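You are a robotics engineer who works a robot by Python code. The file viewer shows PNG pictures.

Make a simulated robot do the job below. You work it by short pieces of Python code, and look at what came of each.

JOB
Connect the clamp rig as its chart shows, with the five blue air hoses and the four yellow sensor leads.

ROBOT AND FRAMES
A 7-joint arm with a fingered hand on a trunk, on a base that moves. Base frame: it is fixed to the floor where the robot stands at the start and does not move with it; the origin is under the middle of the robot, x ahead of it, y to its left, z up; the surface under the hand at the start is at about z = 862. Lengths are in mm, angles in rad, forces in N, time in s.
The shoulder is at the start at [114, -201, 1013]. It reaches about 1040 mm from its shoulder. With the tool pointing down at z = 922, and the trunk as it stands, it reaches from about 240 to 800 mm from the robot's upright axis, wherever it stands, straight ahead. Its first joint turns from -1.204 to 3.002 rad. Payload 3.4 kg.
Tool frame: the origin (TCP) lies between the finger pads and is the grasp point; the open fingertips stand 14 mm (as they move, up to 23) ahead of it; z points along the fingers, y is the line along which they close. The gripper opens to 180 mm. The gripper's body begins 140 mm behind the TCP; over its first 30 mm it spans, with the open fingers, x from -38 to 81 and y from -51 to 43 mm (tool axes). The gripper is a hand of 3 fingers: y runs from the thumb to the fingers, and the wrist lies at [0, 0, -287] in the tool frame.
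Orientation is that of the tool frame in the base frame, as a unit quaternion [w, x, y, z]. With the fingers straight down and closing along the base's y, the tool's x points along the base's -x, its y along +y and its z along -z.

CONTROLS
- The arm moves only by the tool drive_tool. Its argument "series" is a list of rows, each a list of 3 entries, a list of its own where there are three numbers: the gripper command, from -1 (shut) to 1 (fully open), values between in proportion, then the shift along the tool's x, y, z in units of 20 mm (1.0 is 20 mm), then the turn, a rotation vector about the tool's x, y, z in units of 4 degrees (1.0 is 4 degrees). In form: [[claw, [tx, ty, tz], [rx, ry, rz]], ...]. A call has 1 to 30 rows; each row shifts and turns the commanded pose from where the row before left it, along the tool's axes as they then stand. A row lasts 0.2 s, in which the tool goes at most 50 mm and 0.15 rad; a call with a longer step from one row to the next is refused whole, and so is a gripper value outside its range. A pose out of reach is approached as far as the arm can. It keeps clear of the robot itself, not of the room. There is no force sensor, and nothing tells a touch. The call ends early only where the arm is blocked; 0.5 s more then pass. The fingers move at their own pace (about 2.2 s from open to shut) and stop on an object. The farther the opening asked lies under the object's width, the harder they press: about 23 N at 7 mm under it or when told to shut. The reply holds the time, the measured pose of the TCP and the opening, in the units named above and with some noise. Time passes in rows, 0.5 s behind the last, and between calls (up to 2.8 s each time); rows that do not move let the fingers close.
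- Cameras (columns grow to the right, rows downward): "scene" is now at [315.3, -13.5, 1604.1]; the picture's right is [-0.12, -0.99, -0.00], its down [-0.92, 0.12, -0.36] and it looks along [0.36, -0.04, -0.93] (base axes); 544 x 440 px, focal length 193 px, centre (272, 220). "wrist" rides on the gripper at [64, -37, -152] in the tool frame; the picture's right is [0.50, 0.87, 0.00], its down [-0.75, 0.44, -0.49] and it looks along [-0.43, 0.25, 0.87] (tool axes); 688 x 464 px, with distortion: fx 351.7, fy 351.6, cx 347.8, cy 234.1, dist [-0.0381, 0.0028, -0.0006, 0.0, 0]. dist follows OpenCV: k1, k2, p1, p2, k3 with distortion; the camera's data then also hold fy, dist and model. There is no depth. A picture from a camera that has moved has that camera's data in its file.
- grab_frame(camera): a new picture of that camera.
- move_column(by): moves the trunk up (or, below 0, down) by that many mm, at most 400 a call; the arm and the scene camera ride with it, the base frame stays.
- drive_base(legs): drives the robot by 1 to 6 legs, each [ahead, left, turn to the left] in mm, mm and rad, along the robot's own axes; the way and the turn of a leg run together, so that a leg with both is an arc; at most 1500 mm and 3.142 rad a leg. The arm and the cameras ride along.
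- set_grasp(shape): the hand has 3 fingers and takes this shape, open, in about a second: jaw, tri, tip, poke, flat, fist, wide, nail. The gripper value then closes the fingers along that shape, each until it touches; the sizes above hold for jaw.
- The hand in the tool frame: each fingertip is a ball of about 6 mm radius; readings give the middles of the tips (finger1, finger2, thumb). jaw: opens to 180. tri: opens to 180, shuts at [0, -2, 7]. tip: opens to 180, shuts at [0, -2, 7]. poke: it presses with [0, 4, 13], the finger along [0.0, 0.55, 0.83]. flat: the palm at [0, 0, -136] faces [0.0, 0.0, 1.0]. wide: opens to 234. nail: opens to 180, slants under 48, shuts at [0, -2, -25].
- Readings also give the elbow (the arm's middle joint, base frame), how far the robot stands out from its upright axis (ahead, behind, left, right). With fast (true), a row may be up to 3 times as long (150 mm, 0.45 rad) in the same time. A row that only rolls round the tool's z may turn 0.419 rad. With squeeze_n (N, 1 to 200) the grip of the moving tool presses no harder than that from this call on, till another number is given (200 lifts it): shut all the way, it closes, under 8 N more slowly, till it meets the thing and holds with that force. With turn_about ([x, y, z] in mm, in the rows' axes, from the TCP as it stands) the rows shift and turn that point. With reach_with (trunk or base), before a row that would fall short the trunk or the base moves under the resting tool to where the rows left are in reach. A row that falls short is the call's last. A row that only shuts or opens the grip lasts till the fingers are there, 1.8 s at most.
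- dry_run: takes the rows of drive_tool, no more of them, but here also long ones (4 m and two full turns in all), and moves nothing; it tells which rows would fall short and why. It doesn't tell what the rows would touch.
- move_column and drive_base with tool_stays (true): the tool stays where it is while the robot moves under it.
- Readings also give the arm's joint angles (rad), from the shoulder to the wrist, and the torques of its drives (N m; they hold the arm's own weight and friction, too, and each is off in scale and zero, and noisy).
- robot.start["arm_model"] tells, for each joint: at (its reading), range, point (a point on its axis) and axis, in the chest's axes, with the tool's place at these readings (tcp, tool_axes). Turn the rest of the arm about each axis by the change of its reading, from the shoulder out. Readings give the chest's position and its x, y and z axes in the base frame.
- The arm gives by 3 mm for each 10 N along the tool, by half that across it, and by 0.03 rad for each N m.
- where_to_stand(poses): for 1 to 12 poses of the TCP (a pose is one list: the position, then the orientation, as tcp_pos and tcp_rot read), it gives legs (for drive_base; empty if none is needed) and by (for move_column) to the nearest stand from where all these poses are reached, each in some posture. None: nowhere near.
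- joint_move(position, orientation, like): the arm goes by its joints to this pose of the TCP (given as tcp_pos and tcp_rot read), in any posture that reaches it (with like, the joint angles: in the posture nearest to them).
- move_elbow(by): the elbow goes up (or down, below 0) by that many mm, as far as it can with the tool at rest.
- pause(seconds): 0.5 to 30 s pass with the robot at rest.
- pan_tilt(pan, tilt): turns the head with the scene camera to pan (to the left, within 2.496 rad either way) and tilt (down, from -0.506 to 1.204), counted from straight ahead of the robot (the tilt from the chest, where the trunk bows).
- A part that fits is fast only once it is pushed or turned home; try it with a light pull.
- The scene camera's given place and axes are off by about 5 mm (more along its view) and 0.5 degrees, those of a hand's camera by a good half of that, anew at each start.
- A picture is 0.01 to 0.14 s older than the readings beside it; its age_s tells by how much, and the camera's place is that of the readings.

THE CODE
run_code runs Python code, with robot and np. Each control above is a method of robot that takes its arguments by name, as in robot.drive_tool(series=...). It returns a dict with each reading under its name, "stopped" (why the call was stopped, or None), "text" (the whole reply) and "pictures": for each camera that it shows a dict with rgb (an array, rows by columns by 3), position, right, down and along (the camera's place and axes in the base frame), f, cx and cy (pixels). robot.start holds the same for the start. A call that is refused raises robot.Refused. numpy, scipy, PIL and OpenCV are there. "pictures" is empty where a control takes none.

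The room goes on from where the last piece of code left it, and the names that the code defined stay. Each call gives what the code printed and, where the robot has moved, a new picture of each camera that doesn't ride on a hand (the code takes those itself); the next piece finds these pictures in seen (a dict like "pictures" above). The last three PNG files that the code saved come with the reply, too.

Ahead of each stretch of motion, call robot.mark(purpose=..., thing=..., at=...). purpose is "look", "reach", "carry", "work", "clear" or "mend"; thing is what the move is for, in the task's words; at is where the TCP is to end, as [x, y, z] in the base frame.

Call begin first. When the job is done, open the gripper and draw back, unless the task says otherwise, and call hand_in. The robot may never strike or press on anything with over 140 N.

Request:
begin()

```text
The code runs in /workdir/runs/start0.
time_s: 0.0
tcp_pos: [414.6, -158.0, 1143.1]
tcp_rot: [0.001, 0.001, 1.0, 0.001]
opening: 179.9
shape: jaw
fingertips: [[83.0, 47.5, 6.6], [-83.6, 48.3, 6.9], [0.2, -95.5, 6.2]]
joint angles: [0.267, 2.566, 0.646, 1.7, -0.499, 1.744, 2.189]
joint torques: [9.54, 6.73, 4.75, -7.47, 0.74, 0.27, -0.14]
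elbow: [158.8, -392.2, 1342.5]
trunk travel left (down, up): [-125.0, 417.0]
robot x, y, heading: [1.4, -0.3, 0.001]
stands out: [508.0, 256.0, 238.0, 486.0]
chest position: [98.8, -3.0, 1018.9]
chest axes: [[0.9472, 0.0013, -0.3207], [0.0, 1.0, 0.0039], [0.3207, -0.0037, 0.9472]]
head pan, tilt: [-0.126, 1.196]
at 0 s; pictures: scene
```

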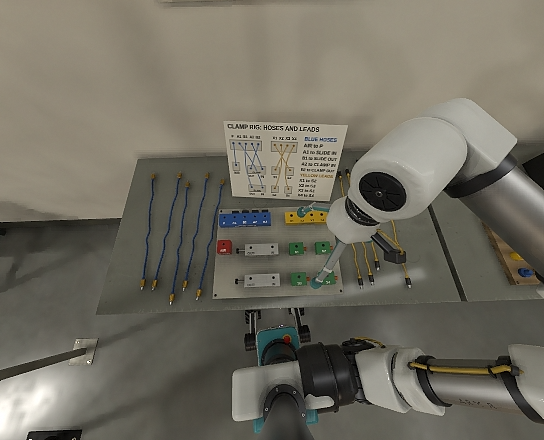

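```python
from PIL import Image
import cv2, json
print({k:(v if k!='pictures' else list(v.keys())) for k,v in robot.start.items()})
r=robot.grab_frame(camera='scene'); print(r.keys())
ps=r['pictures']['scene']; print({k:v for k,v in ps.items() if k!='rgb'})
im=Image.fromarray(ps['rgb']); im.crop((110,100,450,320)).resize((1360,880),Image.LANCZOS).save('s.png')
r=robot.grab_frame(camera='wrist'); pw=r['pictures']['wrist']; print({k:v for k,v in pw.items() if k!='rgb'})
Image.fromarray(pw['rgb']).resize((1376,928),Image.LANCZOS).save('w.png')
```

```text
{'stopped': None, 'text': 'time_s: 0.0\ntcp_pos: [414.6, -158.0, 1143.1]\ntcp_rot: [0.001, 0.001, 1.0, 0.001]\nopening: 179.9\nshape: jaw\nfingertips: [[83.0, 47.5, 6.6], [-83.6, 48.3, 6.9], [0.2, -95.5, 6.2]]\njoint angles: [0.267, 2.566, 0.646, 1.7, -0.499, 1.744, 2.189]\njoint torques: [9.54, 6.73, 4.75, -7.47, 0.74, 0.27, -0.14]\nelbow: [158.8, -392.2, 1342.5]\ntrunk travel left (down, up): [-125.0, 417.0]\nrobot x, y, heading: [1.4, -0.3, 0.001]\nstands out: [508.0, 256.0, 238.0, 486.0]\nchest position: [98.8, -3.0, 1018.9]\nchest axes: [[0.9472, 0.0013, -0.3207], [0.0, 1.0, 0.0039], [0.3207, -0.0037, 0.9472]]\nhead pan, tilt: [-0.126, 1.196]', 'time_s': 0.0, 'tcp_pos': [414.6, -158.0, 1143.1], 'tcp_rot': [0.001, 0.001, 1.0, 0.001], 'opening': 179.9, 'shape': 'jaw', 'fingertips': [[83.0, 47.5, 6.6], [-83.6, 48.3, 6.9], [0.2, -95.5, 6.2]], 'joint angles': [0.267, 2.566, 0.646, 1.7, -0.499, 1.744, 2.189], 'joint torques': [9.54, 6.73, 4.75, -7.47, 0.74, 0.27, -0.14], 'elbow': [158.8, -392.2, 1342.5], 'trunk travel left (down, up)': [-125.0, 417.0], 'robot x, y, heading': [1.4, -0.3, 0.001], 'stands out': [508.0, 256.0, 238.0, 486.0], 'chest position': [98.8, -3.0, 1018.9], 'chest axes': [[0.9472, 0.0013, -0.3207], [0.0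, 1.0, 0.0039], [0.3207, -0.0037, 0.9472]], 'head pan, tilt': [-0.126, 1.196], 'pictures': ['scene', 'wrist'], 'arm_model': {'at': [0.26686, 2.56581, 0.64542, 1.69943, -0.49899, 1.74306, 2.18899], 'range': [[-1.15192, 2.96706], [-0.40143, 2.56563], [-2.56563, 2.56563], [0.03491, 2.51327], [-2.86234, 2.86234], [-2.00713, 2.00713], [-3.00197, 3.00197]], 'point': [[16.1, -122.1, 0.2], [16.0, -197.0, 0.5], [-10.0, -259.5, 94.0], [-48.6, -389.1, 329.2], [27.3, -339.3, 404.8], [161.6, -147.3, 493.2], [179.4, -147.7, 441.2]], 'axis': [[-0.0013, -1.0, 0.0037], [-0.9636, 0.0002, -0.2673], [-0.2249, -0.5413, 0.8102], [-0.6951, 0.6719, 0.2559], [0.7061, 0.5709, 0.419], [-0.5455, 0.8158, -0.1922], [0.3238, -0.0064, -0.9461]], 'slides': [False, False, False, False, False, False, False], 'tcp': [254.6, -149.1, 221.5], 'tool_axes': [[-0.9461, 0.0015, -0.3238], [0.0035, 1.0, -0.0056], [0.3238, -0.0064, -0.9461]]}}
dict_keys(['stopped', 'text', 'taken', 'pictures'])
{'position': array([ 315.3,  -13.5, 1604.1]), 'right': array([-0.125 , -0.9922, -0.0034]), 'down': array([-0.9245,  0.1177, -0.3625]), 'along': array([ 0.3601, -0.0422, -0.932 ]), 'f': 193.3, 'cx': 272.0, 'cy': 220.0, 'age_s': 0.031}
{'position': array([ 352.2, -194.7, 1296.6]), 'right': array([-0.4993,  0.8665,  0.0022]), 'down': array([0.7543, 0.4333, 0.4932]), 'along': array([ 0.4264,  0.2479, -0.87  ]), 'f': 351.7, 'cx': 347.8, 'cy': 234.1, 'fy': 351.6, 'dist': array([-0.0381,  0.0028, -0.0006,  0.    ,  0.    ]), 'model': 'radial', 'age_s': 0.021}
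at 0 s; pictures: s.png, w.png
```

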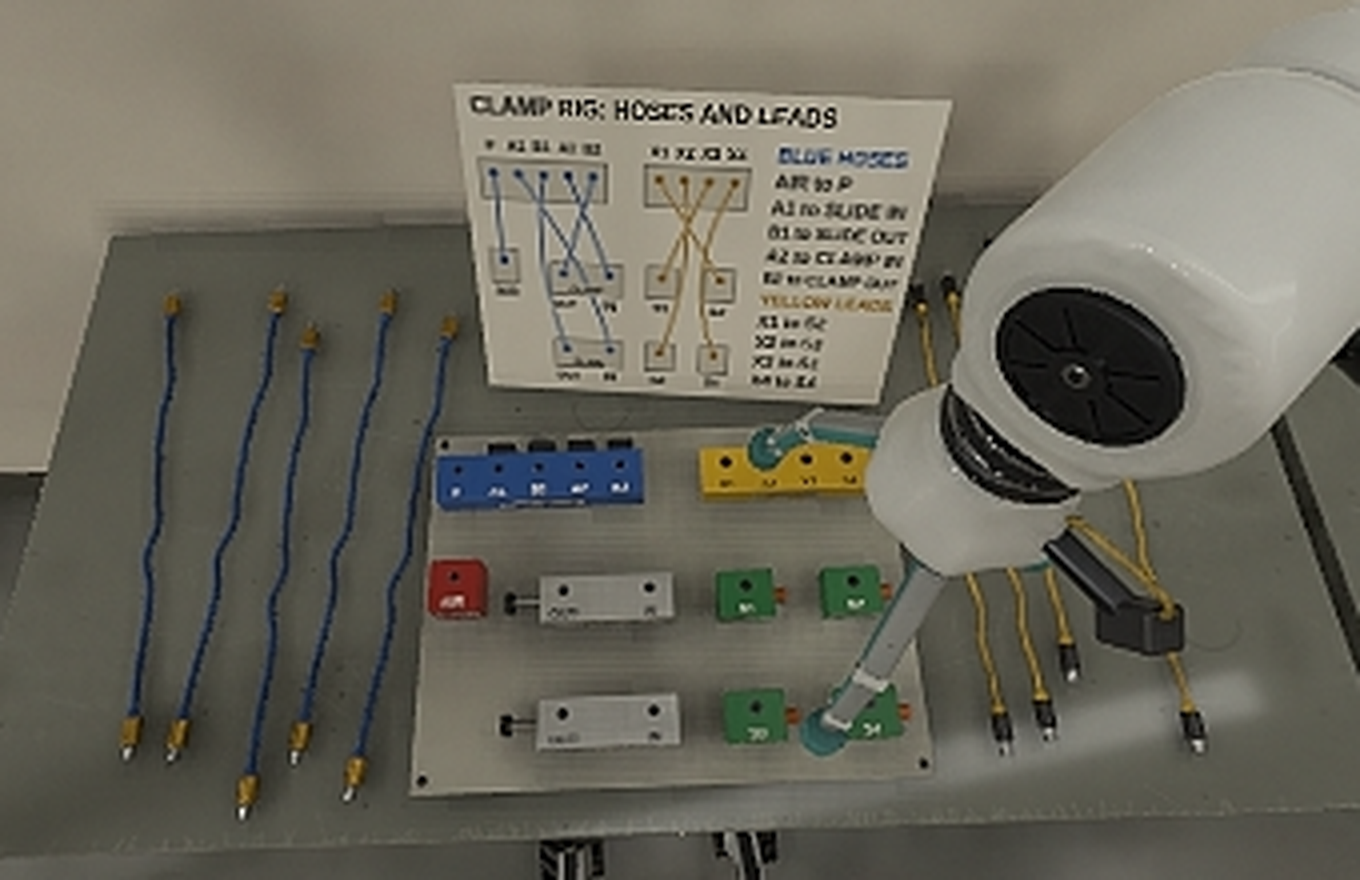

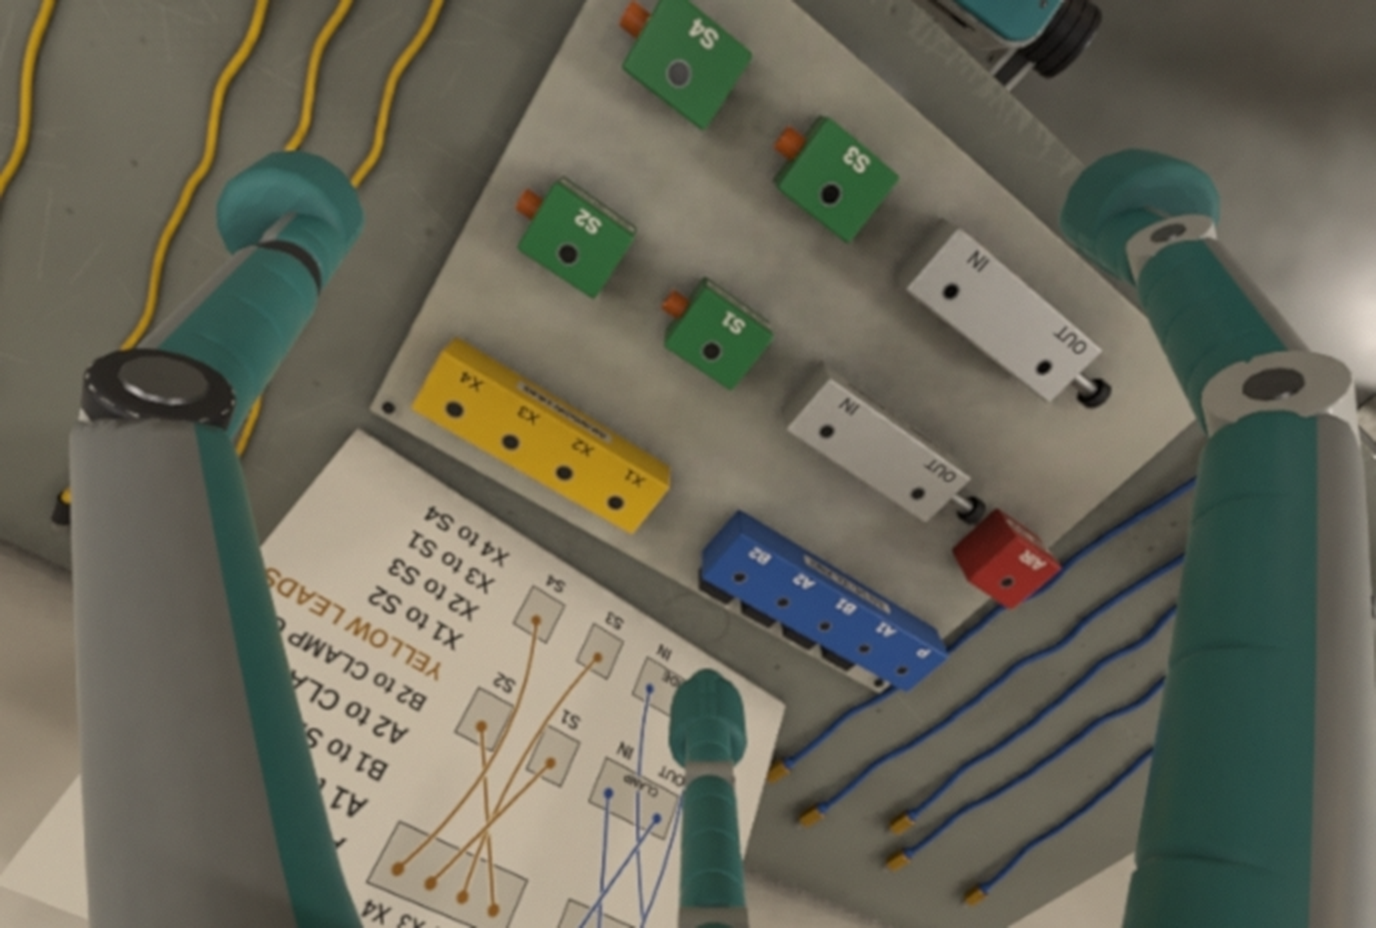

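```python
from scipy.spatial.transform import Rotation as Rot
from scipy.optimize import least_squares
from PIL import ImageDraw
np.set_printoptions(precision=2,suppress=True,linewidth=160)
def snap(cam='wrist',n=4):
    L=[robot.grab_frame(camera=cam)['pictures'][cam] for i in range(n)]
    p=dict(L[0]); p['rgb']=np.mean([l['rgb'].astype(float) for l in L],0).round().astype(np.uint8)
    for k in ['position','right','down','along']: p[k]=np.mean([l[k] for l in L],0)
    p['spread']=np.std([l['position'] for l in L],0)
    return p
def camR(p):
    M=np.array([p['right'],p['down'],p['along']]).T
    u,s,vt=np.linalg.svd(M); return u@vt
def KD(p):
    K=np.array([[p['f'],0,p['cx']],[0,p.get('fy',p['f']),p['cy']],[0,0,1.]]); return K,np.array(p.get('dist',np.zeros(5)),float)
def ray(p,uv):
    K,D=KD(p); n=cv2.undistortPoints(np.array([[uv]],float),K,D)[0,0]
    d=camR(p)@np.array([n[0],n[1],1]); return np.array(p['position'],float),d/np.linalg.norm(d)
def proj(p,X):
    K,D=KD(p); X=np.atleast_2d(np.array(X,float)); Xc=(X-p['position'])@camR(p)
    return cv2.projectPoints(Xc,np.zeros(3),np.zeros(3),K,D)[0][:,0].squeeze()
def onz(p,uv,z):
    o,d=ray(p,uv); return o+d*(z-o[2])/d[2]
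def tri(obs):
    A=np.zeros((3,3));b=np.zeros(3);rs=[ray(p,uv) for p,uv in obs]
    for o,d in rs:
        M=np.eye(3)-np.outer(d,d);A+=M;b+=M@o
    X=np.linalg.solve(A,b); return X,[float(np.linalg.norm(np.cross(X-o,d))) for o,d in rs]
def crop(p,box,s,name,marks=(),grid=None,gain=1.0):
    a=p['rgb']
    if gain!=1: a=(255*(a/255.)**(1/gain)).astype(np.uint8)
    im=Image.fromarray(a).crop(box).resize((int((box[2]-box[0])*s),int((box[3]-box[1])*s)),Image.BICUBIC)
    d=ImageDraw.Draw(im)
    if grid:
        for u in range(-(-box[0]//grid)*grid,box[2],grid):
            x=(u+.5-box[0])*s; d.line([x,0,x,8],fill='red'); d.text((x+2,8),str(u),fill='red')
        for v in range(-(-box[1]//grid)*grid,box[3],grid):
            y=(v+.5-box[1])*s; d.line([0,y,8,y],fill='red'); d.text((10,y-5),str(v),fill='red')
    for m in marks:
        x=(m[0]+.5-box[0])*s;y=(m[1]+.5-box[1])*s; c=m[2] if len(m)>2 else 'red'
        d.line([x-5,y,x+5,y],fill=c);d.line([x,y-5,x,y+5],fill=c)
    if name: im.save(name)
    return im
S0=snap('scene',12); W0=snap('wrist',12)
print(S0['spread'],W0['spread'],W0['position'])
crop(S0,(125,160,285,315),7,'s.png',grid=10,gain=1.2)
crop(S0,(275,160,435,315),7,'s2.png',grid=10,gain=1.2)
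crop(W0,(180,0,600,464),2.5,'w.png',grid=20,gain=1.2)
```

```text
[0. 0. 0.] [0. 0. 0.] [ 352.2 -194.7 1296.6]
at 0 s; pictures: s.png, s2.png, w.png
```

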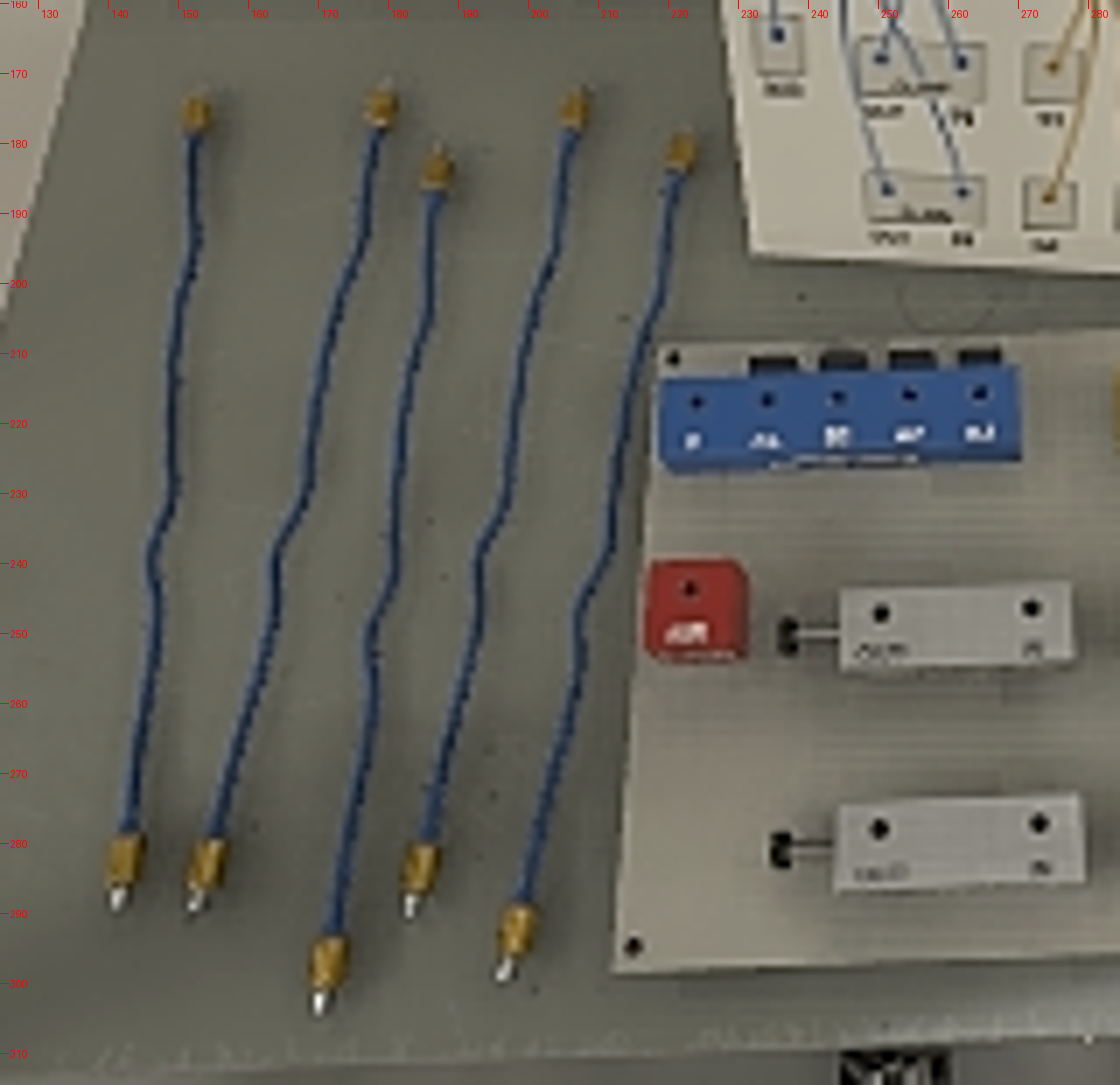

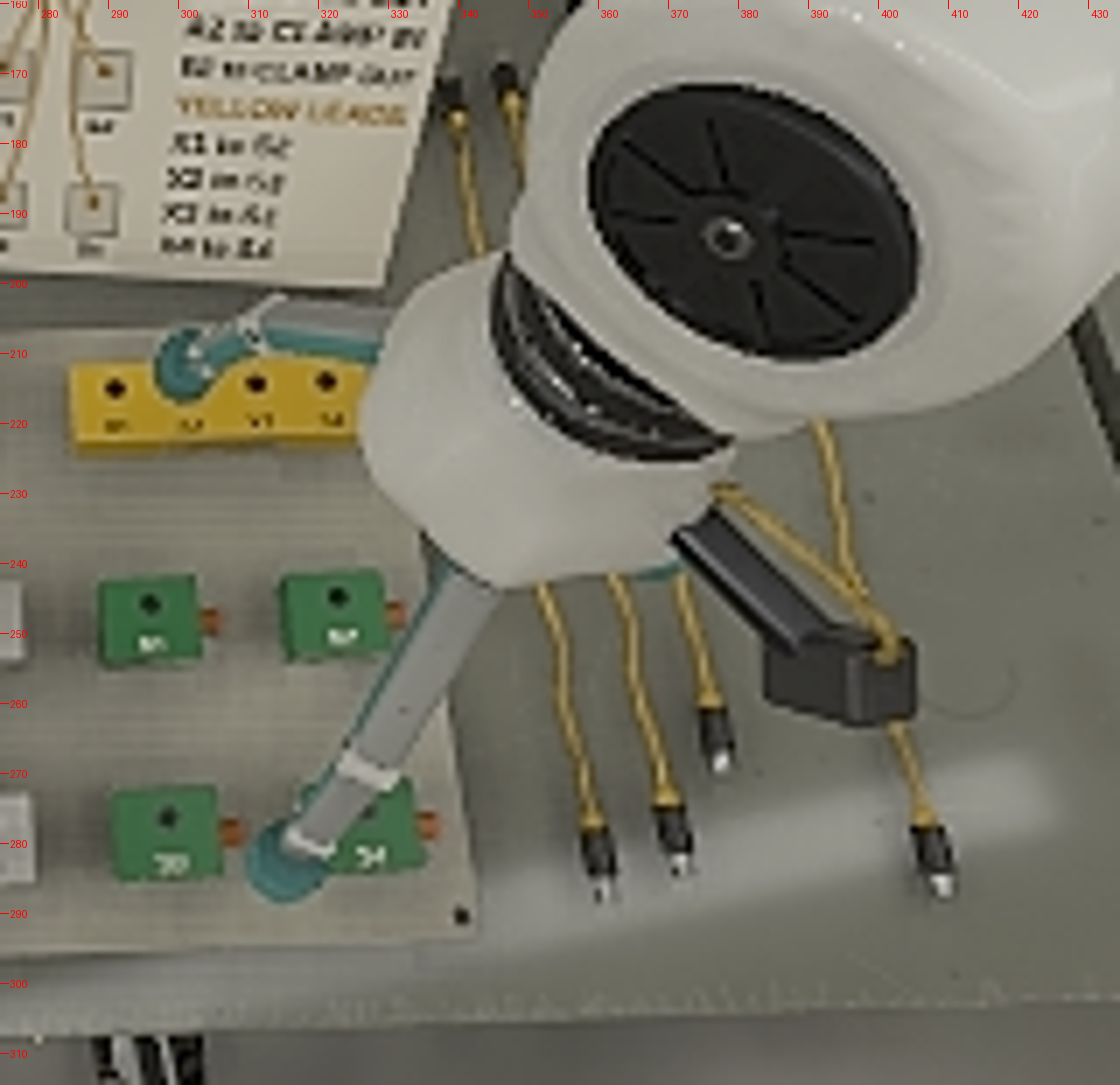

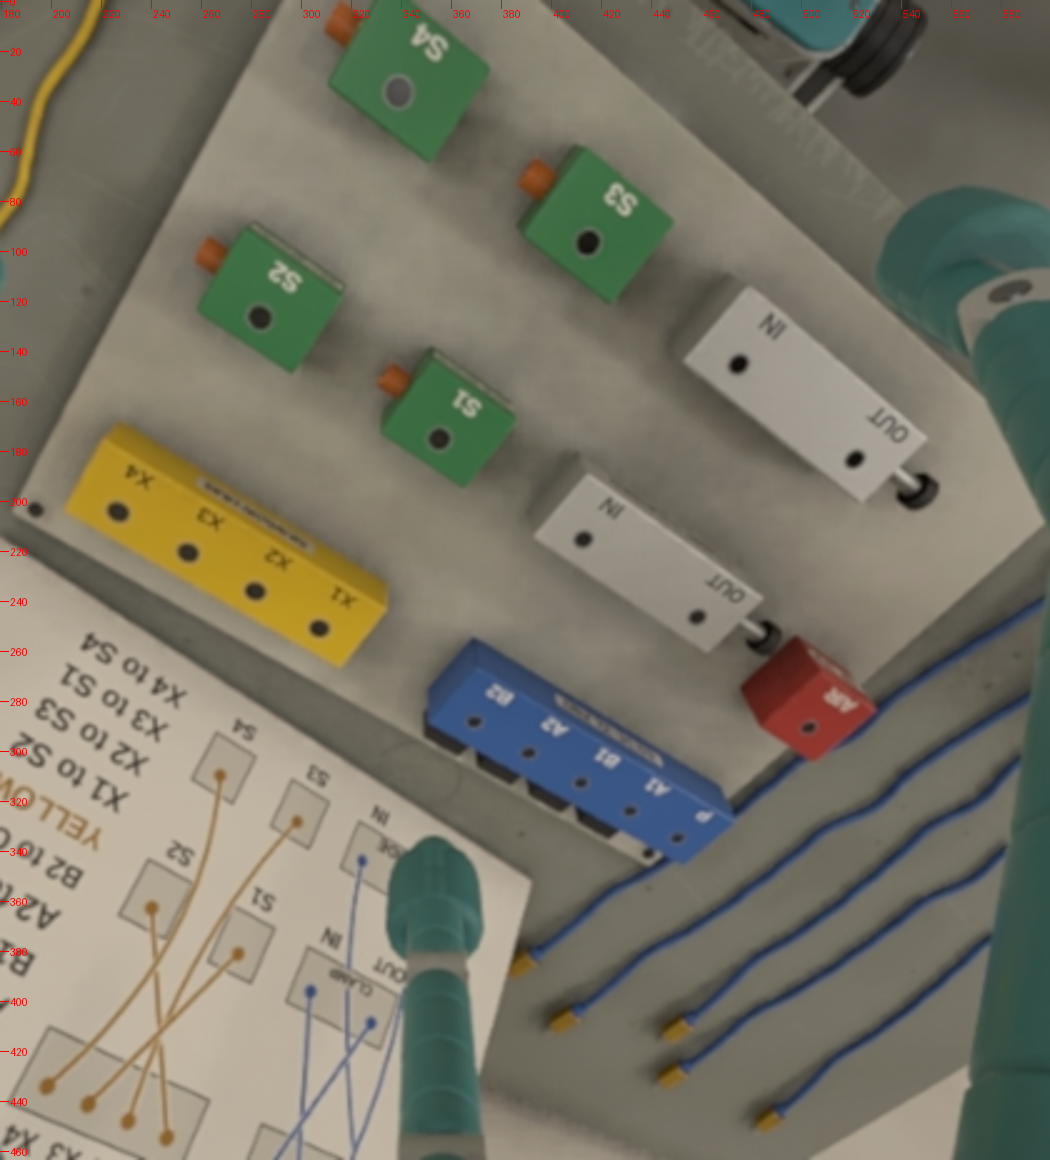

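```python
def s1(x,y): return (125+x/7-.5,160+y/7-.5)
def s2(x,y): return (275+x/7-.5,160+y/7-.5)
def w1(x,y): return (180+x/2.5-.5,y/2.5-.5)
def darkc(p,uv,r=5):
    a=p['rgb'].astype(float).max(2); uv=np.array(uv,float)
    for it in range(3):
        u,v=int(round(uv[0])),int(round(uv[1])); R=int(r)+1
        sub=a[v-R:v+R+1,u-R:u+R+1]; yy,xx=np.mgrid[v-R:v+R+1,u-R:u+R+1]
        m=np.hypot(xx-uv[0],yy-uv[1])<=r
        bg=np.percentile(sub[~m],40); w=np.clip(bg-sub-0.15*(bg-sub.min()),0,None)*m
        uv=np.array([(w*xx).sum(),(w*yy).sum()])/w.sum()
    return uv
H0={'P':(s1(696,402),w1(678,838)),'A1':(s1(767,399),w1(630,811)),'B1':(s1(838,397),w1(581,782)),'A2':(s1(909,395),w1(529,753)),'B2':(s1(979,393),w1(475,721)),
'AIR':(s1(689,588),w1(809,727)),'COUT':(s1(880,613),w1(697,617)),'CIN':(s1(1031,608),w1(584,539)),'SOUT':(s1(879,829),w1(854,459)),'SIN':(s1(1039,823),w1(739,364)),
'X1':(s2(115,388),w1(319,628)),'X2':(None,w1(255,591)),'X3':(s2(256,383),w1(188,552)),'X4':(s2(326,381),w1(118,511)),'S1':(s2(150,603),w1(439,439)),'S2':(s2(337,597),w1(260,317)),'S3':(s2(168,817),w1(588,242)),'S4':(None,w1(398,91))}
HO={};HW={}
for k,(a,b) in H0.items():
    b=darkc(W0,b,7 if k[0] in 'XS' else 5) if k!='S4' else np.array(b); HW[k]=b
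    if a is not None:
        a=darkc(S0,a,2.2); X,e=tri([(S0,a),(W0,b)]); HO[k]=X; print(k,X,np.round(e,1),a,b)
for nm,a,b in [('screw FL',s1(673,358),w1(648,853))]:
    print(nm,tri([(S0,a),(W0,b)]))
print('screws',onz(S0,s1(633,946),868),onz(S0,s2(461,916),868),onz(W0,w1(36,510),868))
for a,b in [(s1(681,153),w1(521,965)),(s1(574,108),w1(564,1021)),(s1(437,172),w1(677,1029)),(s1(381,107),w1(672,1076)),(s1(196,113),w1(769,1119))]:
    print('far',tri([(S0,a),(W0,b)]),onz(S0,a,868),onz(W0,b,868))
for a in [(517,927),(421,868),(328,961),(207,862),(125,857)]: print('near',onz(S0,s1(*a),868))
for a in [(597,850),(672,827),(715,730),(932,848),(449,92),(505,75)]: print('yel',onz(S0,s2(*a),868))
print('chart bottom',tri([(S0,s1(752,250)),(W0,w1(532,880))]),tri([(S0,s2(385,288)),(W0,(179.5,214.5))]))
```

```text
P [617.4  138.13 910.98] [1.5 1.5] [224.08 216.99] [450.58 334.73]
A1 [613.7   99.07 911.41] [1.7 1.7] [234.23 216.6 ] [431.62 323.96]
B1 [609.49  60.07 912.14] [1.8 1.8] [244.35 216.33] [411.91 312.6 ]
A2 [606.07  21.28 912.3 ] [2. 2.] [254.44 215.9 ] [391.   300.74]
B2 [601.82 -17.57 913.1 ] [2.1 2.1] [264.55 215.64] [369.29 288.21]
AIR [510.13 143.47 917.77] [1. 1.] [223.16 243.68] [503.05 290.68]
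COUT [485.76  46.39 913.9 ] [0.9 0.9] [250.43 247.2 ] [458.42 246.4 ]
CIN [478.06 -31.1  915.98] [1.1 1.1] [271.87 246.42] [412.9  215.31]
SOUT [379.6   56.05 914.21] [0. 0.] [250.22 277.96] [521.47 183.3 ]
SIN [372.24 -21.71 917.03] [0.1 0.1] [272.99 277.19] [474.97 145.32]
X1 [ 591.34 -119.06  911.79] [2.7 2.7] [290.98 215.07] [307.27 250.92]
X3 [ 583.07 -195.76  914.22] [3.2 3.2] [311.12 214.37] [254.8  220.64]
X4 [ 579.42 -233.99  914.59] [3.6 3.6] [321.17 213.99] [226.79 204.33]
S1 [ 468.66 -117.87  917.55] [1.4 1.4] [295.99 245.81] [355.31 175.13]
S2 [ 457.2  -211.1   929.13] [2. 2.] [322.76 244.77] [283.56 126.6 ]
S3 [ 364.04 -108.43  919.67] [0.2 0.2] [298.52 276.32] [414.73  96.7 ]
screw FL (array([662.03, 158.81, 876.79]), [1.9600950328704556, 1.9600950328705924])
screws [342.78 190.09 868.  ] [ 301.04 -255.52  868.  ] [ 624.36 -275.38  868.  ]
far (array([804.48, 150.8 , 873.35]), [2.125782986916175, 2.1257829869162412]) [810.28 151.12 868.  ] [807.63 155.55 868.  ]
far (array([846.04, 217.81, 873.12]), [2.875086080029092, 2.8750860800292393]) [852.83 218.35 868.  ] [848.41 223.09 868.  ]
far (array([810.17, 302.65, 873.07]), [2.0925892027914204, 2.0925892027914164]) [815.86 304.26 868.  ] [813.08 308.62 868.  ]
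far (array([863.32, 339.85, 873.02]), [2.1308744123344208, 2.130874412334389]) [869.42 341.68 868.  ] [866.66 346.14 868.  ]
far (array([874.11, 456.77, 872.94]), [1.8622654084114518, 1.8622654084116426]) [879.96 459.59 868.  ] [877.8  464.12 868.  ]
near [359.29 248.73 868.  ]
near [394.45 298.51 868.  ]
near [354.98 343.61 868.  ]
near [411.39 409.06 868.  ]
near [419.27 451.7  868.  ]
yel [ 323.66 -333.62  868.  ]
yel [ 329.92 -375.72  868.  ]
yel [ 375.43 -413.91  868.  ]
yel [ 302.88 -506.17  868.  ]
yel [ 789.12 -373.63  868.  ]
yel [ 797.26 -412.81  868.  ]
chart bottom (array([731.47, 111.35, 867.86]), [3.5622266481805442, 3.5622266481806957]) (array([ 645.07, -289.06,  882.89]), [5.882827311590178, 5.882827311590357])
at 0 s; pictures: none, as the robot has not moved
```

```python
AM=robot.start['arm_model']
q0=np.array(AM['at']);QR=np.array(AM['range']);JP=np.array(AM['point']);JA=np.array(AM['axis']);JA/=np.linalg.norm(JA,axis=1)[:,None]
def orth(M):
    u,s,vt=np.linalg.svd(np.array(M,float)); return u@vt
T0=np.array(AM['tcp']);TR0=orth(np.array(AM['tool_axes']).T)
def q2R(q): return Rot.from_quat([q[1],q[2],q[3],q[0]]).as_matrix()
def R2q(R):
    q=Rot.from_matrix(R).as_quat(); return [float(q[3]),float(q[0]),float(q[1]),float(q[2])]
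def rv(v): return Rot.from_rotvec(v).as_matrix()
def lg(R): return Rot.from_matrix(R).as_rotvec()
def unit(v): v=np.array(v,float); return v/np.linalg.norm(v)
def chest(r): return np.array(r['chest position'],float),orth(np.array(r['chest axes']).T)
def fk(q,ch,full=False):
    R=ch[1].copy();t=ch[0].copy();P=[];A=[]
    for i in range(7):
        P.append(R@JP[i]+t);A.append(R@JA[i])
        Ri=rv(JA[i]*(q[i]-q0[i])); t=t+R@(JP[i]-Ri@JP[i]); R=R@Ri
    if full: return R@T0+t,R@TR0,np.array(P),np.array(A)
    return R@T0+t,R@TR0
def ik(p,R,qs,ch,it=60):
    q=np.array(qs,float);mid=QR.mean(1);half=(QR[:,1]-QR[:,0])/2
    for i in range(it):
        x,Rc,P,A=fk(q,ch,True); e=np.r_[(p-x)/300,lg(R@Rc.T)]
        J=np.r_[np.cross(A,x-P).T/300,A.T]
        Ji=J.T@np.linalg.inv(J@J.T+1e-4*np.eye(6))
        g=-((q-mid)/half)**7*0.15
        dq=Ji@e+(np.eye(7)-Ji@J)@g*(i<it-8)
        dq*=min(1,0.3/np.abs(dq).max()); q=np.clip(q+dq,QR[:,0],QR[:,1])
    x,Rc,P,A=fk(q,ch,True)
    return q,np.linalg.norm(p-x),np.linalg.norm(lg(R@Rc.T)),P[3]
ST=robot.start; CH=chest(ST)
print(fk(ST['joint angles'],CH))
FA={'T':-90,'F1':30,'F2':150}
def pickR(d,beta,top):
    d=unit([d[0],d[1],0]);b=np.radians(beta);up=np.array([0,0,1.])
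    z=np.cos(b)*d-np.sin(b)*up; t=np.sin(b)*d+np.cos(b)*up
    M=np.array([t,np.cross(z,t),z]).T
    return M@rv([0,0,-np.radians(FA[top])])
def insR(lean,beta,top):
    # lean: azimuth (deg) towards which the hand leans
    l=np.array([np.cos(np.radians(lean)),np.sin(np.radians(lean)),0]);b=np.radians(beta);up=np.array([0,0,1.])
    z=-np.cos(b)*up-np.sin(b)*l; t=np.cos(b)*l-np.sin(b)*up
    M=np.array([t,np.cross(z,t),z]).T
    return M@rv([0,0,-np.radians(FA[top])])
NEAR=[((503,972),(524,905)),((409,912),(426,845)),((318,1007),(332,937)),((193,905),(213,838)),((116,903),(130,833))]
for a,b in NEAR:
    A_,B_=onz(S0,s1(*a),870),onz(S0,s1(*b),870); print(A_,B_,np.linalg.norm(A_-B_),np.degrees(np.arctan2(*(A_-B_)[1::-1])))
for sh in [(0,0,0),(0,300,0),(0,300,150)]:
  ch=(CH[0]+sh,CH[1]); print('shift',sh)
  for top in ['T','F1']:
    for nm,p,R in [('near1',[359,249,876],pickR([-1,.15],35,top)),('near5',[419,452,876],pickR([-1,.05],35,top)),('far1',[807,153,876],pickR([1,-.1],35,top)),('far5',[877,461,876],pickR([1,0],35,top)),
       ('P180',[617,138,930],insR(180,35,top)),('B2_180',[602,-18,930],insR(180,35,top)),('SIN180',[372,-22,930],insR(180,35,top)),('SIN90',[372,-22,930],insR(90,35,top)),('SIN-90',[372,-22,930],insR(-90,35,top)),('SIN0',[372,-22,930],insR(0,35,top))]:
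        q,e,er,el=ik(np.array(p,float),R,ST['joint angles'],ch); print(top,nm,q,round(e,1),round(er,2),el.round())
```

```text
(array([ 410.55, -152.58, 1146.42]), array([[-1.,  0.,  0.],
       [ 0.,  1., -0.],
       [-0., -0., -1.]]))
[338.61 254.76 870.  ] [369.38 244.59 870.  ] 32.401038757281114 161.69996110387729
[373.33 302.95 870.  ] [405.43 295.51 870.  ] 32.95052317665375 166.9511791684388
[333.81 346.27 870.  ] [366.13 341.33 870.  ] 32.691602941837495 171.31449823267607
[390.62 413.05 870.  ] [422.89 405.93 870.  ] 33.050637168770415 167.5646686769143
[396.55 452.39 870.  ] [430.88 449.23 870.  ] 34.47376697684554 174.74020396597118
shift (0, 0, 0)
T near1 [-0.26  2.57  0.48  1.9   0.41  1.2   3.  ] 291.5 1.14 [ 319. -397. 1275.]
T near5 [-0.33  2.57  0.56  1.66  0.43  1.15  3.  ] 493.5 1.33 [ 338. -395. 1260.]
T far1 [-1.08  2.57  1.56  1.63 -2.36  1.64  1.63] 337.2 0.51 [ 450. -383. 1071.]
T far5 [-1.11  2.57  1.57  1.47 -2.33  1.92  1.96] 758.4 1.2 [ 451. -383. 1060.]
T P180 [0.23 2.57 0.32 2.24 0.54 0.12 3.  ] 236.3 0.91 [ 173. -401. 1338.]
T B2_180 [0.29 2.57 0.15 2.32 0.28 0.14 3.  ] 115.7 0.7 [ 157. -406. 1337.]
T SIN180 [1.52 2.57 0.25 2.51 0.12 0.74 3.  ] 290.6 0.9 [-179. -403. 1163.]
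T SIN90 [2.97 2.57 1.74 2.39 0.51 1.91 3.  ] 236.3 2.13 [ -43. -383.  712.]
T SIN-90 [ 0.03  2.21  0.53  2.4  -0.56  0.76  2.31] 0.0 0.0 [ 210. -499. 1238.]
T SIN0 [-0.72  2.57  1.21  1.81 -0.59  1.65  1.14] 15.8 0.06 [ 413. -384. 1174.]
F1 near1 [-1.07  2.57  1.27  1.5  -0.39  1.43  2.38] 234.8 0.53 [ 450. -384. 1063.]
F1 near5 [-1.1   2.57  1.27  1.2  -0.34  1.47  2.35] 470.8 0.88 [ 451. -384. 1053.]
F1 far1 [-1.13  2.57  1.38  1.89  0.72 -1.69  2.97] 329.2 0.48 [ 453. -383. 1046.]
F1 far5 [-1.15  2.57  1.49  1.71  0.85 -1.95  3.  ] 741.7 0.97 [ 453. -383. 1044.]
F1 P180 [-0.77  2.57  1.54  1.79 -1.71  1.54  2.67] 200.1 0.41 [ 416. -383. 1170.]
F1 B2_180 [-0.63  2.57  1.4   1.99 -1.64  1.41  2.51] 14.6 0.04 [ 395. -383. 1206.]
F1 SIN180 [-0.02  2.57  1.3   2.46 -1.19  1.15  2.94] 29.3 0.17 [ 235. -384. 1331.]
F1 SIN90 [ 0.41  2.57  0.69  2.15 -0.41  1.2   3.  ] 130.1 0.89 [ 111. -393. 1348.]
F1 SIN-90 [-0.35  2.06  1.01  2.36 -0.82  0.93  0.51] 0.0 0.0 [ 257. -526. 1164.]
F1 SIN0 [ 0.48  2.57 -0.05  2.28  0.33  1.27  3.  ] 154.1 1.65 [  95. -411. 1336.]
shift (0, 300, 0)
T near1 [-0.26  2.57  0.17  1.98  0.07  1.43  3.  ] 65.5 0.73 [ 320. -105. 1267.]
T near5 [-0.38  2.57  0.41  1.72  0.2   1.38  3.  ] 221.9 0.99 [ 351.  -99. 1245.]
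T far1 [-0.75  2.47  1.13  1.81 -2.2   1.09  1.47] 0.0 0.0 [ 401. -117. 1153.]
T far5 [-1.1   2.57  1.56  1.47 -2.37  1.42  1.44] 354.8 0.48 [ 451.  -83. 1063.]
T P180 [ 0.25  2.57 -0.07  2.28 -0.    0.17  3.  ] 27.8 0.49 [ 169. -112. 1332.]
T B2_180 [ 0.34  2.57 -0.35  2.2  -0.37  0.27  2.99] 28.8 0.2 [ 140. -119. 1331.]
T SIN180 [ 1.18  2.57 -0.76  2.51 -0.82  0.62  3.  ] 49.1 0.2 [-106. -128. 1234.]
T SIN90 [ 2.66  2.57  0.55  2.51 -0.24  1.45  3.  ] 345.9 2.2 [-145.  -96.  804.]
T SIN-90 [-0.32  1.36  1.12  1.99 -0.93  1.84  2.06] 0.0 0.0 [  93. -282.  962.]
T SIN0 [ 0.01  2.32  0.18  1.85 -0.71  1.79  0.34] 0.0 0.0 [ 227. -177. 1258.]
F1 near1 [-0.81  2.56  0.93  1.81 -0.41  1.6   2.04] 0.0 0.0 [ 426.  -90. 1139.]
F1 near5 [-1.09  2.57  1.26  1.37 -0.46  1.69  2.22] 182.3 0.45 [ 451.  -84. 1058.]
F1 far1 [-0.93  2.38  1.11  2.09  0.64 -1.23  2.77] 0.0 0.0 [ 403. -143. 1094.]
F1 far5 [-1.14  2.57  1.37  1.72  0.68 -1.46  2.79] 345.9 0.46 [ 453.  -83. 1043.]
F1 P180 [-0.3   2.29  0.95  2.08 -1.54  1.15  2.2 ] 0.0 0.0 [ 287. -173. 1225.]
F1 B2_180 [ 0.18  1.97  0.4   2.07 -1.49  1.1   1.75] 0.0 0.0 [ 166. -250. 1169.]
F1 SIN180 [-0.24  1.31  1.51  2.51 -1.35  1.84  1.8 ] 10.7 0.04 [  79. -280.  954.]
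F1 SIN90 [ 0.38  2.57  0.2   2.36 -0.98  1.26  3.  ] 38.6 0.43 [ 126. -104. 1341.]
F1 SIN-90 [-0.31  1.36  1.11  1.99 -0.93  1.84 -0.03] 0.0 0.0 [  94. -282.  961.]
F1 SIN0 [ 0.17  2.57 -0.57  2.09 -0.01  1.33  3.  ] 78.0 1.1 [ 188. -124. 1319.]
shift (0, 300, 150)
T near1 [-0.59  2.57  0.16  1.94  0.02  1.14  3.  ] 66.8 0.62 [ 392. -105. 1336.]
T near5 [-0.66  2.57  0.37  1.71  0.13  1.12  3.  ] 229.7 0.88 [ 405. -100. 1320.]
T far1 [-0.97  2.55  1.02  1.81 -2.51  1.05  1.76] 0.0 0.0 [ 440.  -93. 1238.]
T far5 [-1.15  2.57  1.42  1.5  -2.55  1.35  1.64] 388.1 0.52 [ 453.  -83. 1191.]
T P180 [-0.55  2.29  0.65  2.51  0.85 -1.06  1.84] 4.1 0.01 [ 337. -175. 1318.]
T B2_180 [ 0.04  2.36 -0.25  2.47  0.54 -0.48  1.87] 0.0 0.0 [ 218. -177. 1412.]
T SIN180 [ 2.91  2.46 -1.99  2.51 -1.84  1.79  3.  ] 67.2 0.25 [ -21. -166.  918.]
T SIN90 [-0.15  2.49  0.47  2.51  1.72 -1.38  3.  ] 120.7 0.12 [ 283. -122. 1430.]
T SIN-90 [-0.52  1.19  0.95  2.06 -1.16  1.63  1.81] 0.0 0.0 [  37. -266. 1069.]
T SIN0 [-0.33  2.19  0.28  1.91 -0.91  1.56  0.43] 0.0 0.0 [ 278. -208. 1329.]
F1 near1 [-1.07  2.57  0.87  1.72 -0.59  1.45  1.94] 8.7 0.04 [ 449.  -89. 1201.]
F1 near5 [-1.15  2.57  1.11  1.34 -0.55  1.54  2.06] 211.2 0.48 [ 452.  -85. 1182.]
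F1 far1 [-1.15  2.44  0.96  1.99  0.32 -1.15  2.99] 0.5 0.0 [ 425. -129. 1175.]
F1 far5 [-1.15  2.57  1.15  1.69  0.5  -1.36  3.  ] 380.2 0.49 [ 453.  -85. 1183.]
F1 P180 [-0.67  2.27  1.    2.2  -1.96  1.12  2.47] 0.0 0.0 [ 348. -178. 1296.]
F1 B2_180 [-0.09  1.93  0.33  2.18 -1.86  0.88  2.  ] 0.0 0.0 [ 200. -256. 1285.]
F1 SIN180 [-0.6   0.82  1.3   2.51 -1.81  1.5   1.48] 84.0 0.22 [ -71. -203. 1011.]
F1 SIN90 [-0.15  2.57  0.33  2.47 -1.41  1.14  3.  ] 25.6 0.9 [ 291. -101. 1442.]
F1 SIN-90 [-0.5   1.18  0.94  2.06 -1.16  1.63 -0.28] 0.0 0.0 [  38. -266. 1067.]
F1 SIN0 [-0.14  2.57 -0.58  2.22  0.17  0.96  3.  ] 91.4 0.91 [ 279. -124. 1431.]
at 0 s; pictures: none, as the robot has not moved
```

```python
ft=np.array(ST['fingertips']); Rt=q2R(ST['tcp_rot']); pt=np.array(ST['tcp_pos'])
m=[tuple(proj(W0,pt+Rt@f)) for f in ft]; print(m)
crop(W0,(0,0,688,464),2,'w.png',marks=m,gain=1.3)
crop(S0,(215,115,355,205),9,'s.png',gain=1.1)
m=[tuple(proj(S0,pt+Rt@f)) for f in ft]
crop(S0,(280,180,420,300),8,'s2.png',marks=m,gain=1.1)
```

```text
[(np.float64(537.3532734047715), np.float64(101.82277036065068)), (np.float64(348.14329401503005), np.float64(341.05280622920526)), (np.float64(159.2085820675881), np.float64(102.09508683872997))]
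at 0 s; pictures: w.png, s.png, s2.png
```

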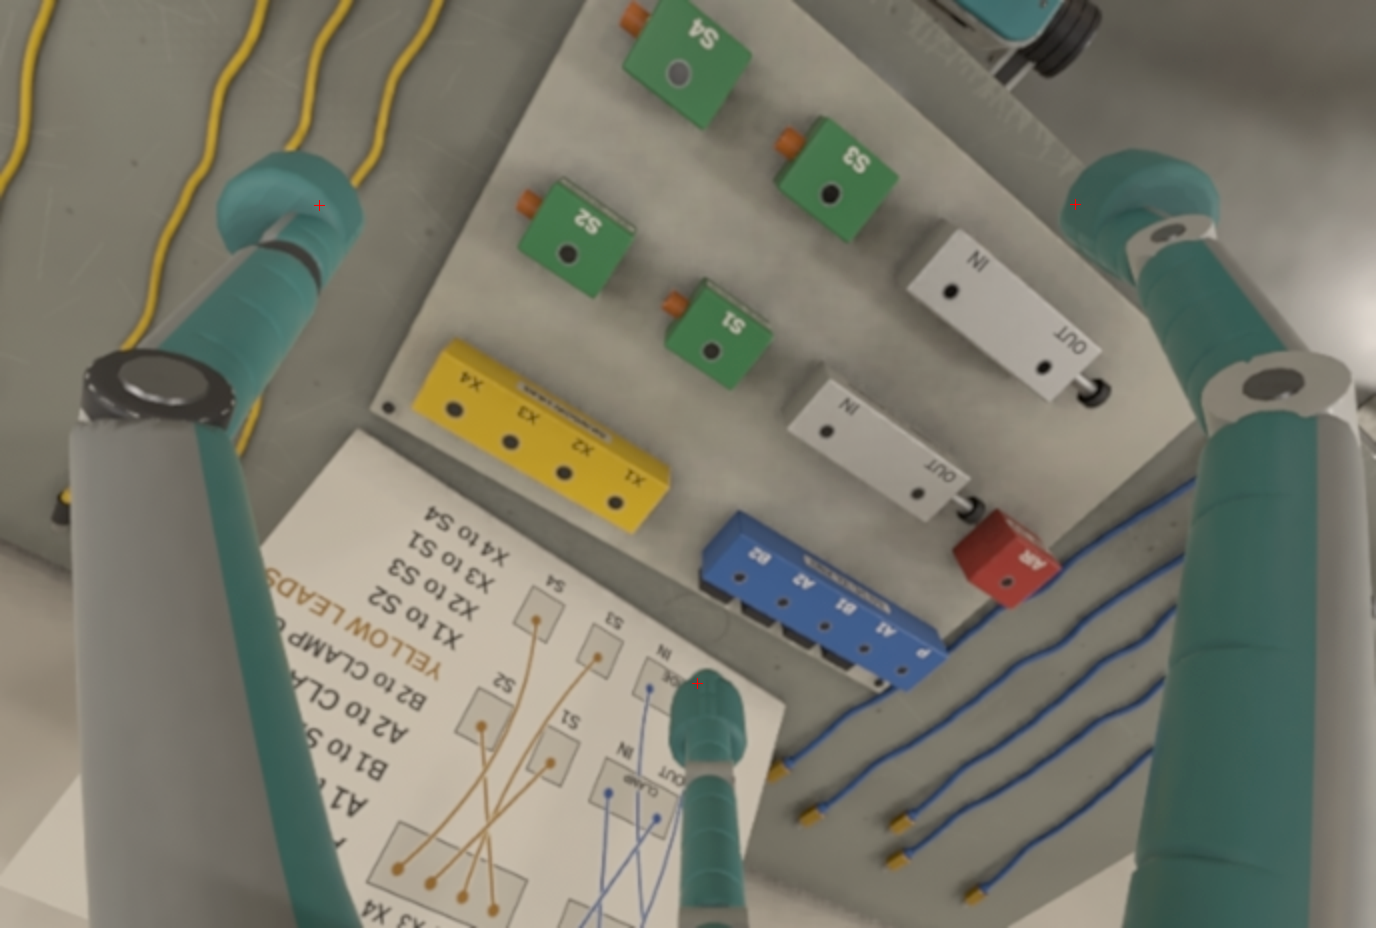

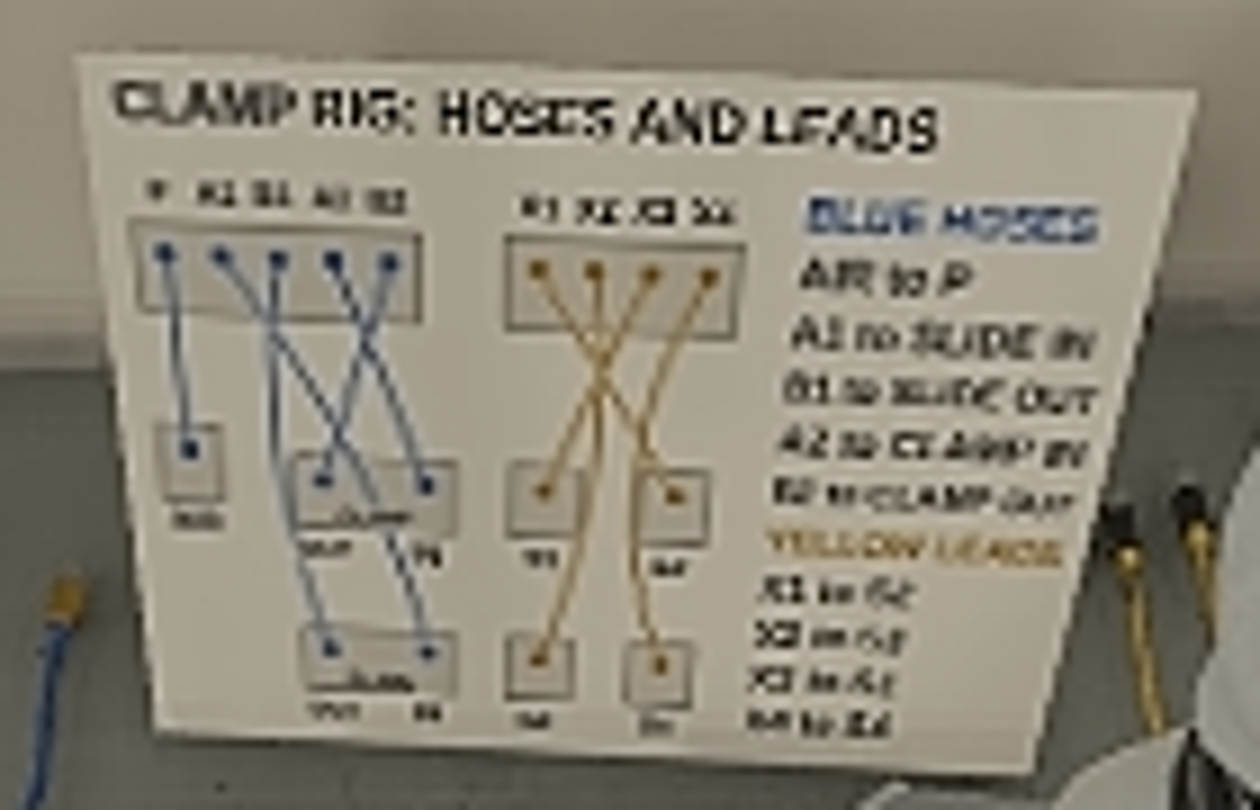

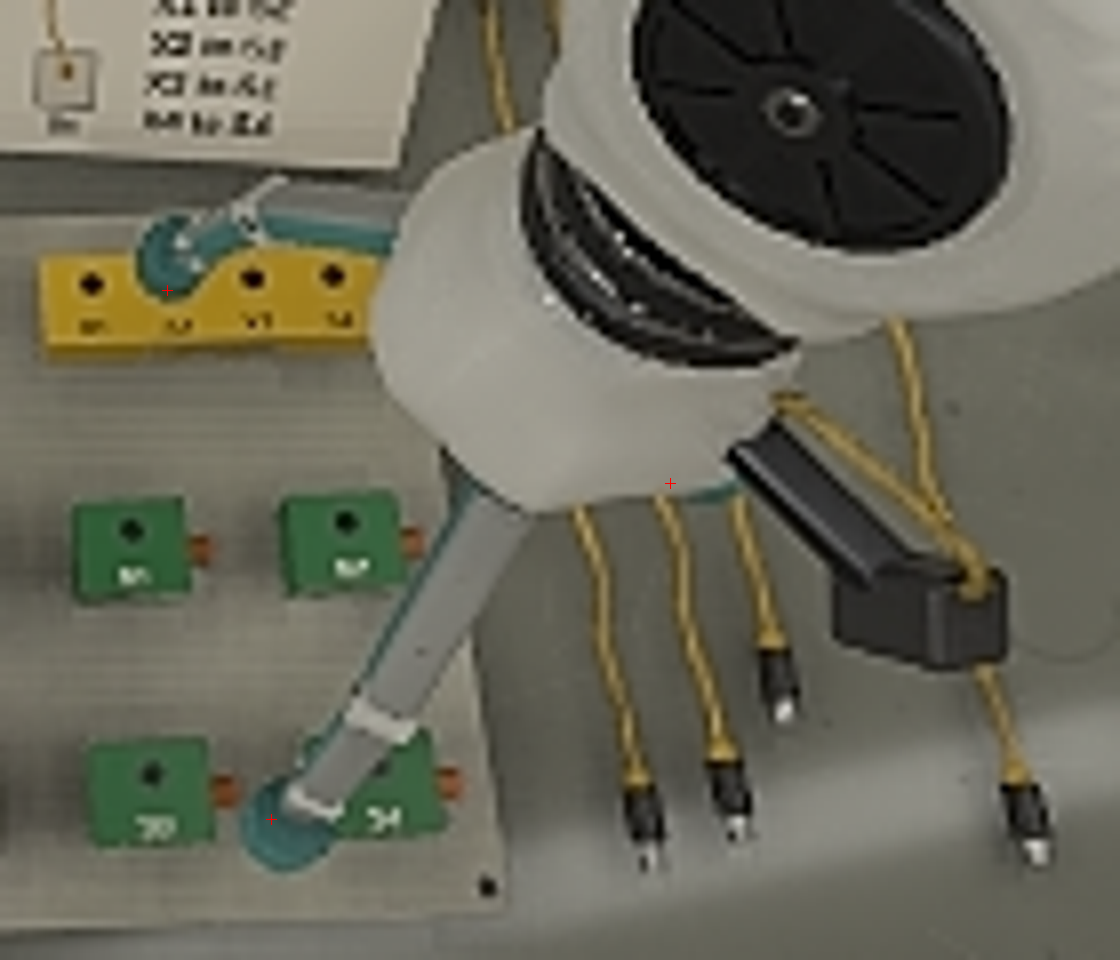

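```python
m=[tuple(proj(W0,pt+Rt@f)) for f in ft]
a=crop(W0,(70,60,200,230),5,None,marks=m,gain=1.6);b=crop(W0,(510,60,660,230),5,None,marks=m,gain=1.6);c=crop(W0,(320,294,390,464),5,None,marks=m,gain=1.6)
im=Image.new('RGB',(a.width+b.width+c.width,a.height));im.paste(a,(0,0));im.paste(c,(a.width,0));im.paste(b,(a.width+c.width,0));im.save('w.png')
crop(S0,(0,0,544,440),2.5,'s.png',gain=1.3)
print(robot.where_to_stand(poses=[[359,249,876]+R2q(pickR([-1,.3],35,'F1')),[419,452,876]+R2q(pickR([-1,.1],35,'F1')),[617,138,930]+R2q(insR(180,35,'F1')),[602,-18,930]+R2q(insR(180,35,'F1')),[877,461,876]+R2q(pickR([1,0],35,'T')),[372,-22,930]+R2q(insR(-90,35,'T'))])['text'])
```

```text
legs: [[75.0, 300.0, 0.0]]
by: 0.0
at 0 s; pictures: scene, w.png, s.png
```

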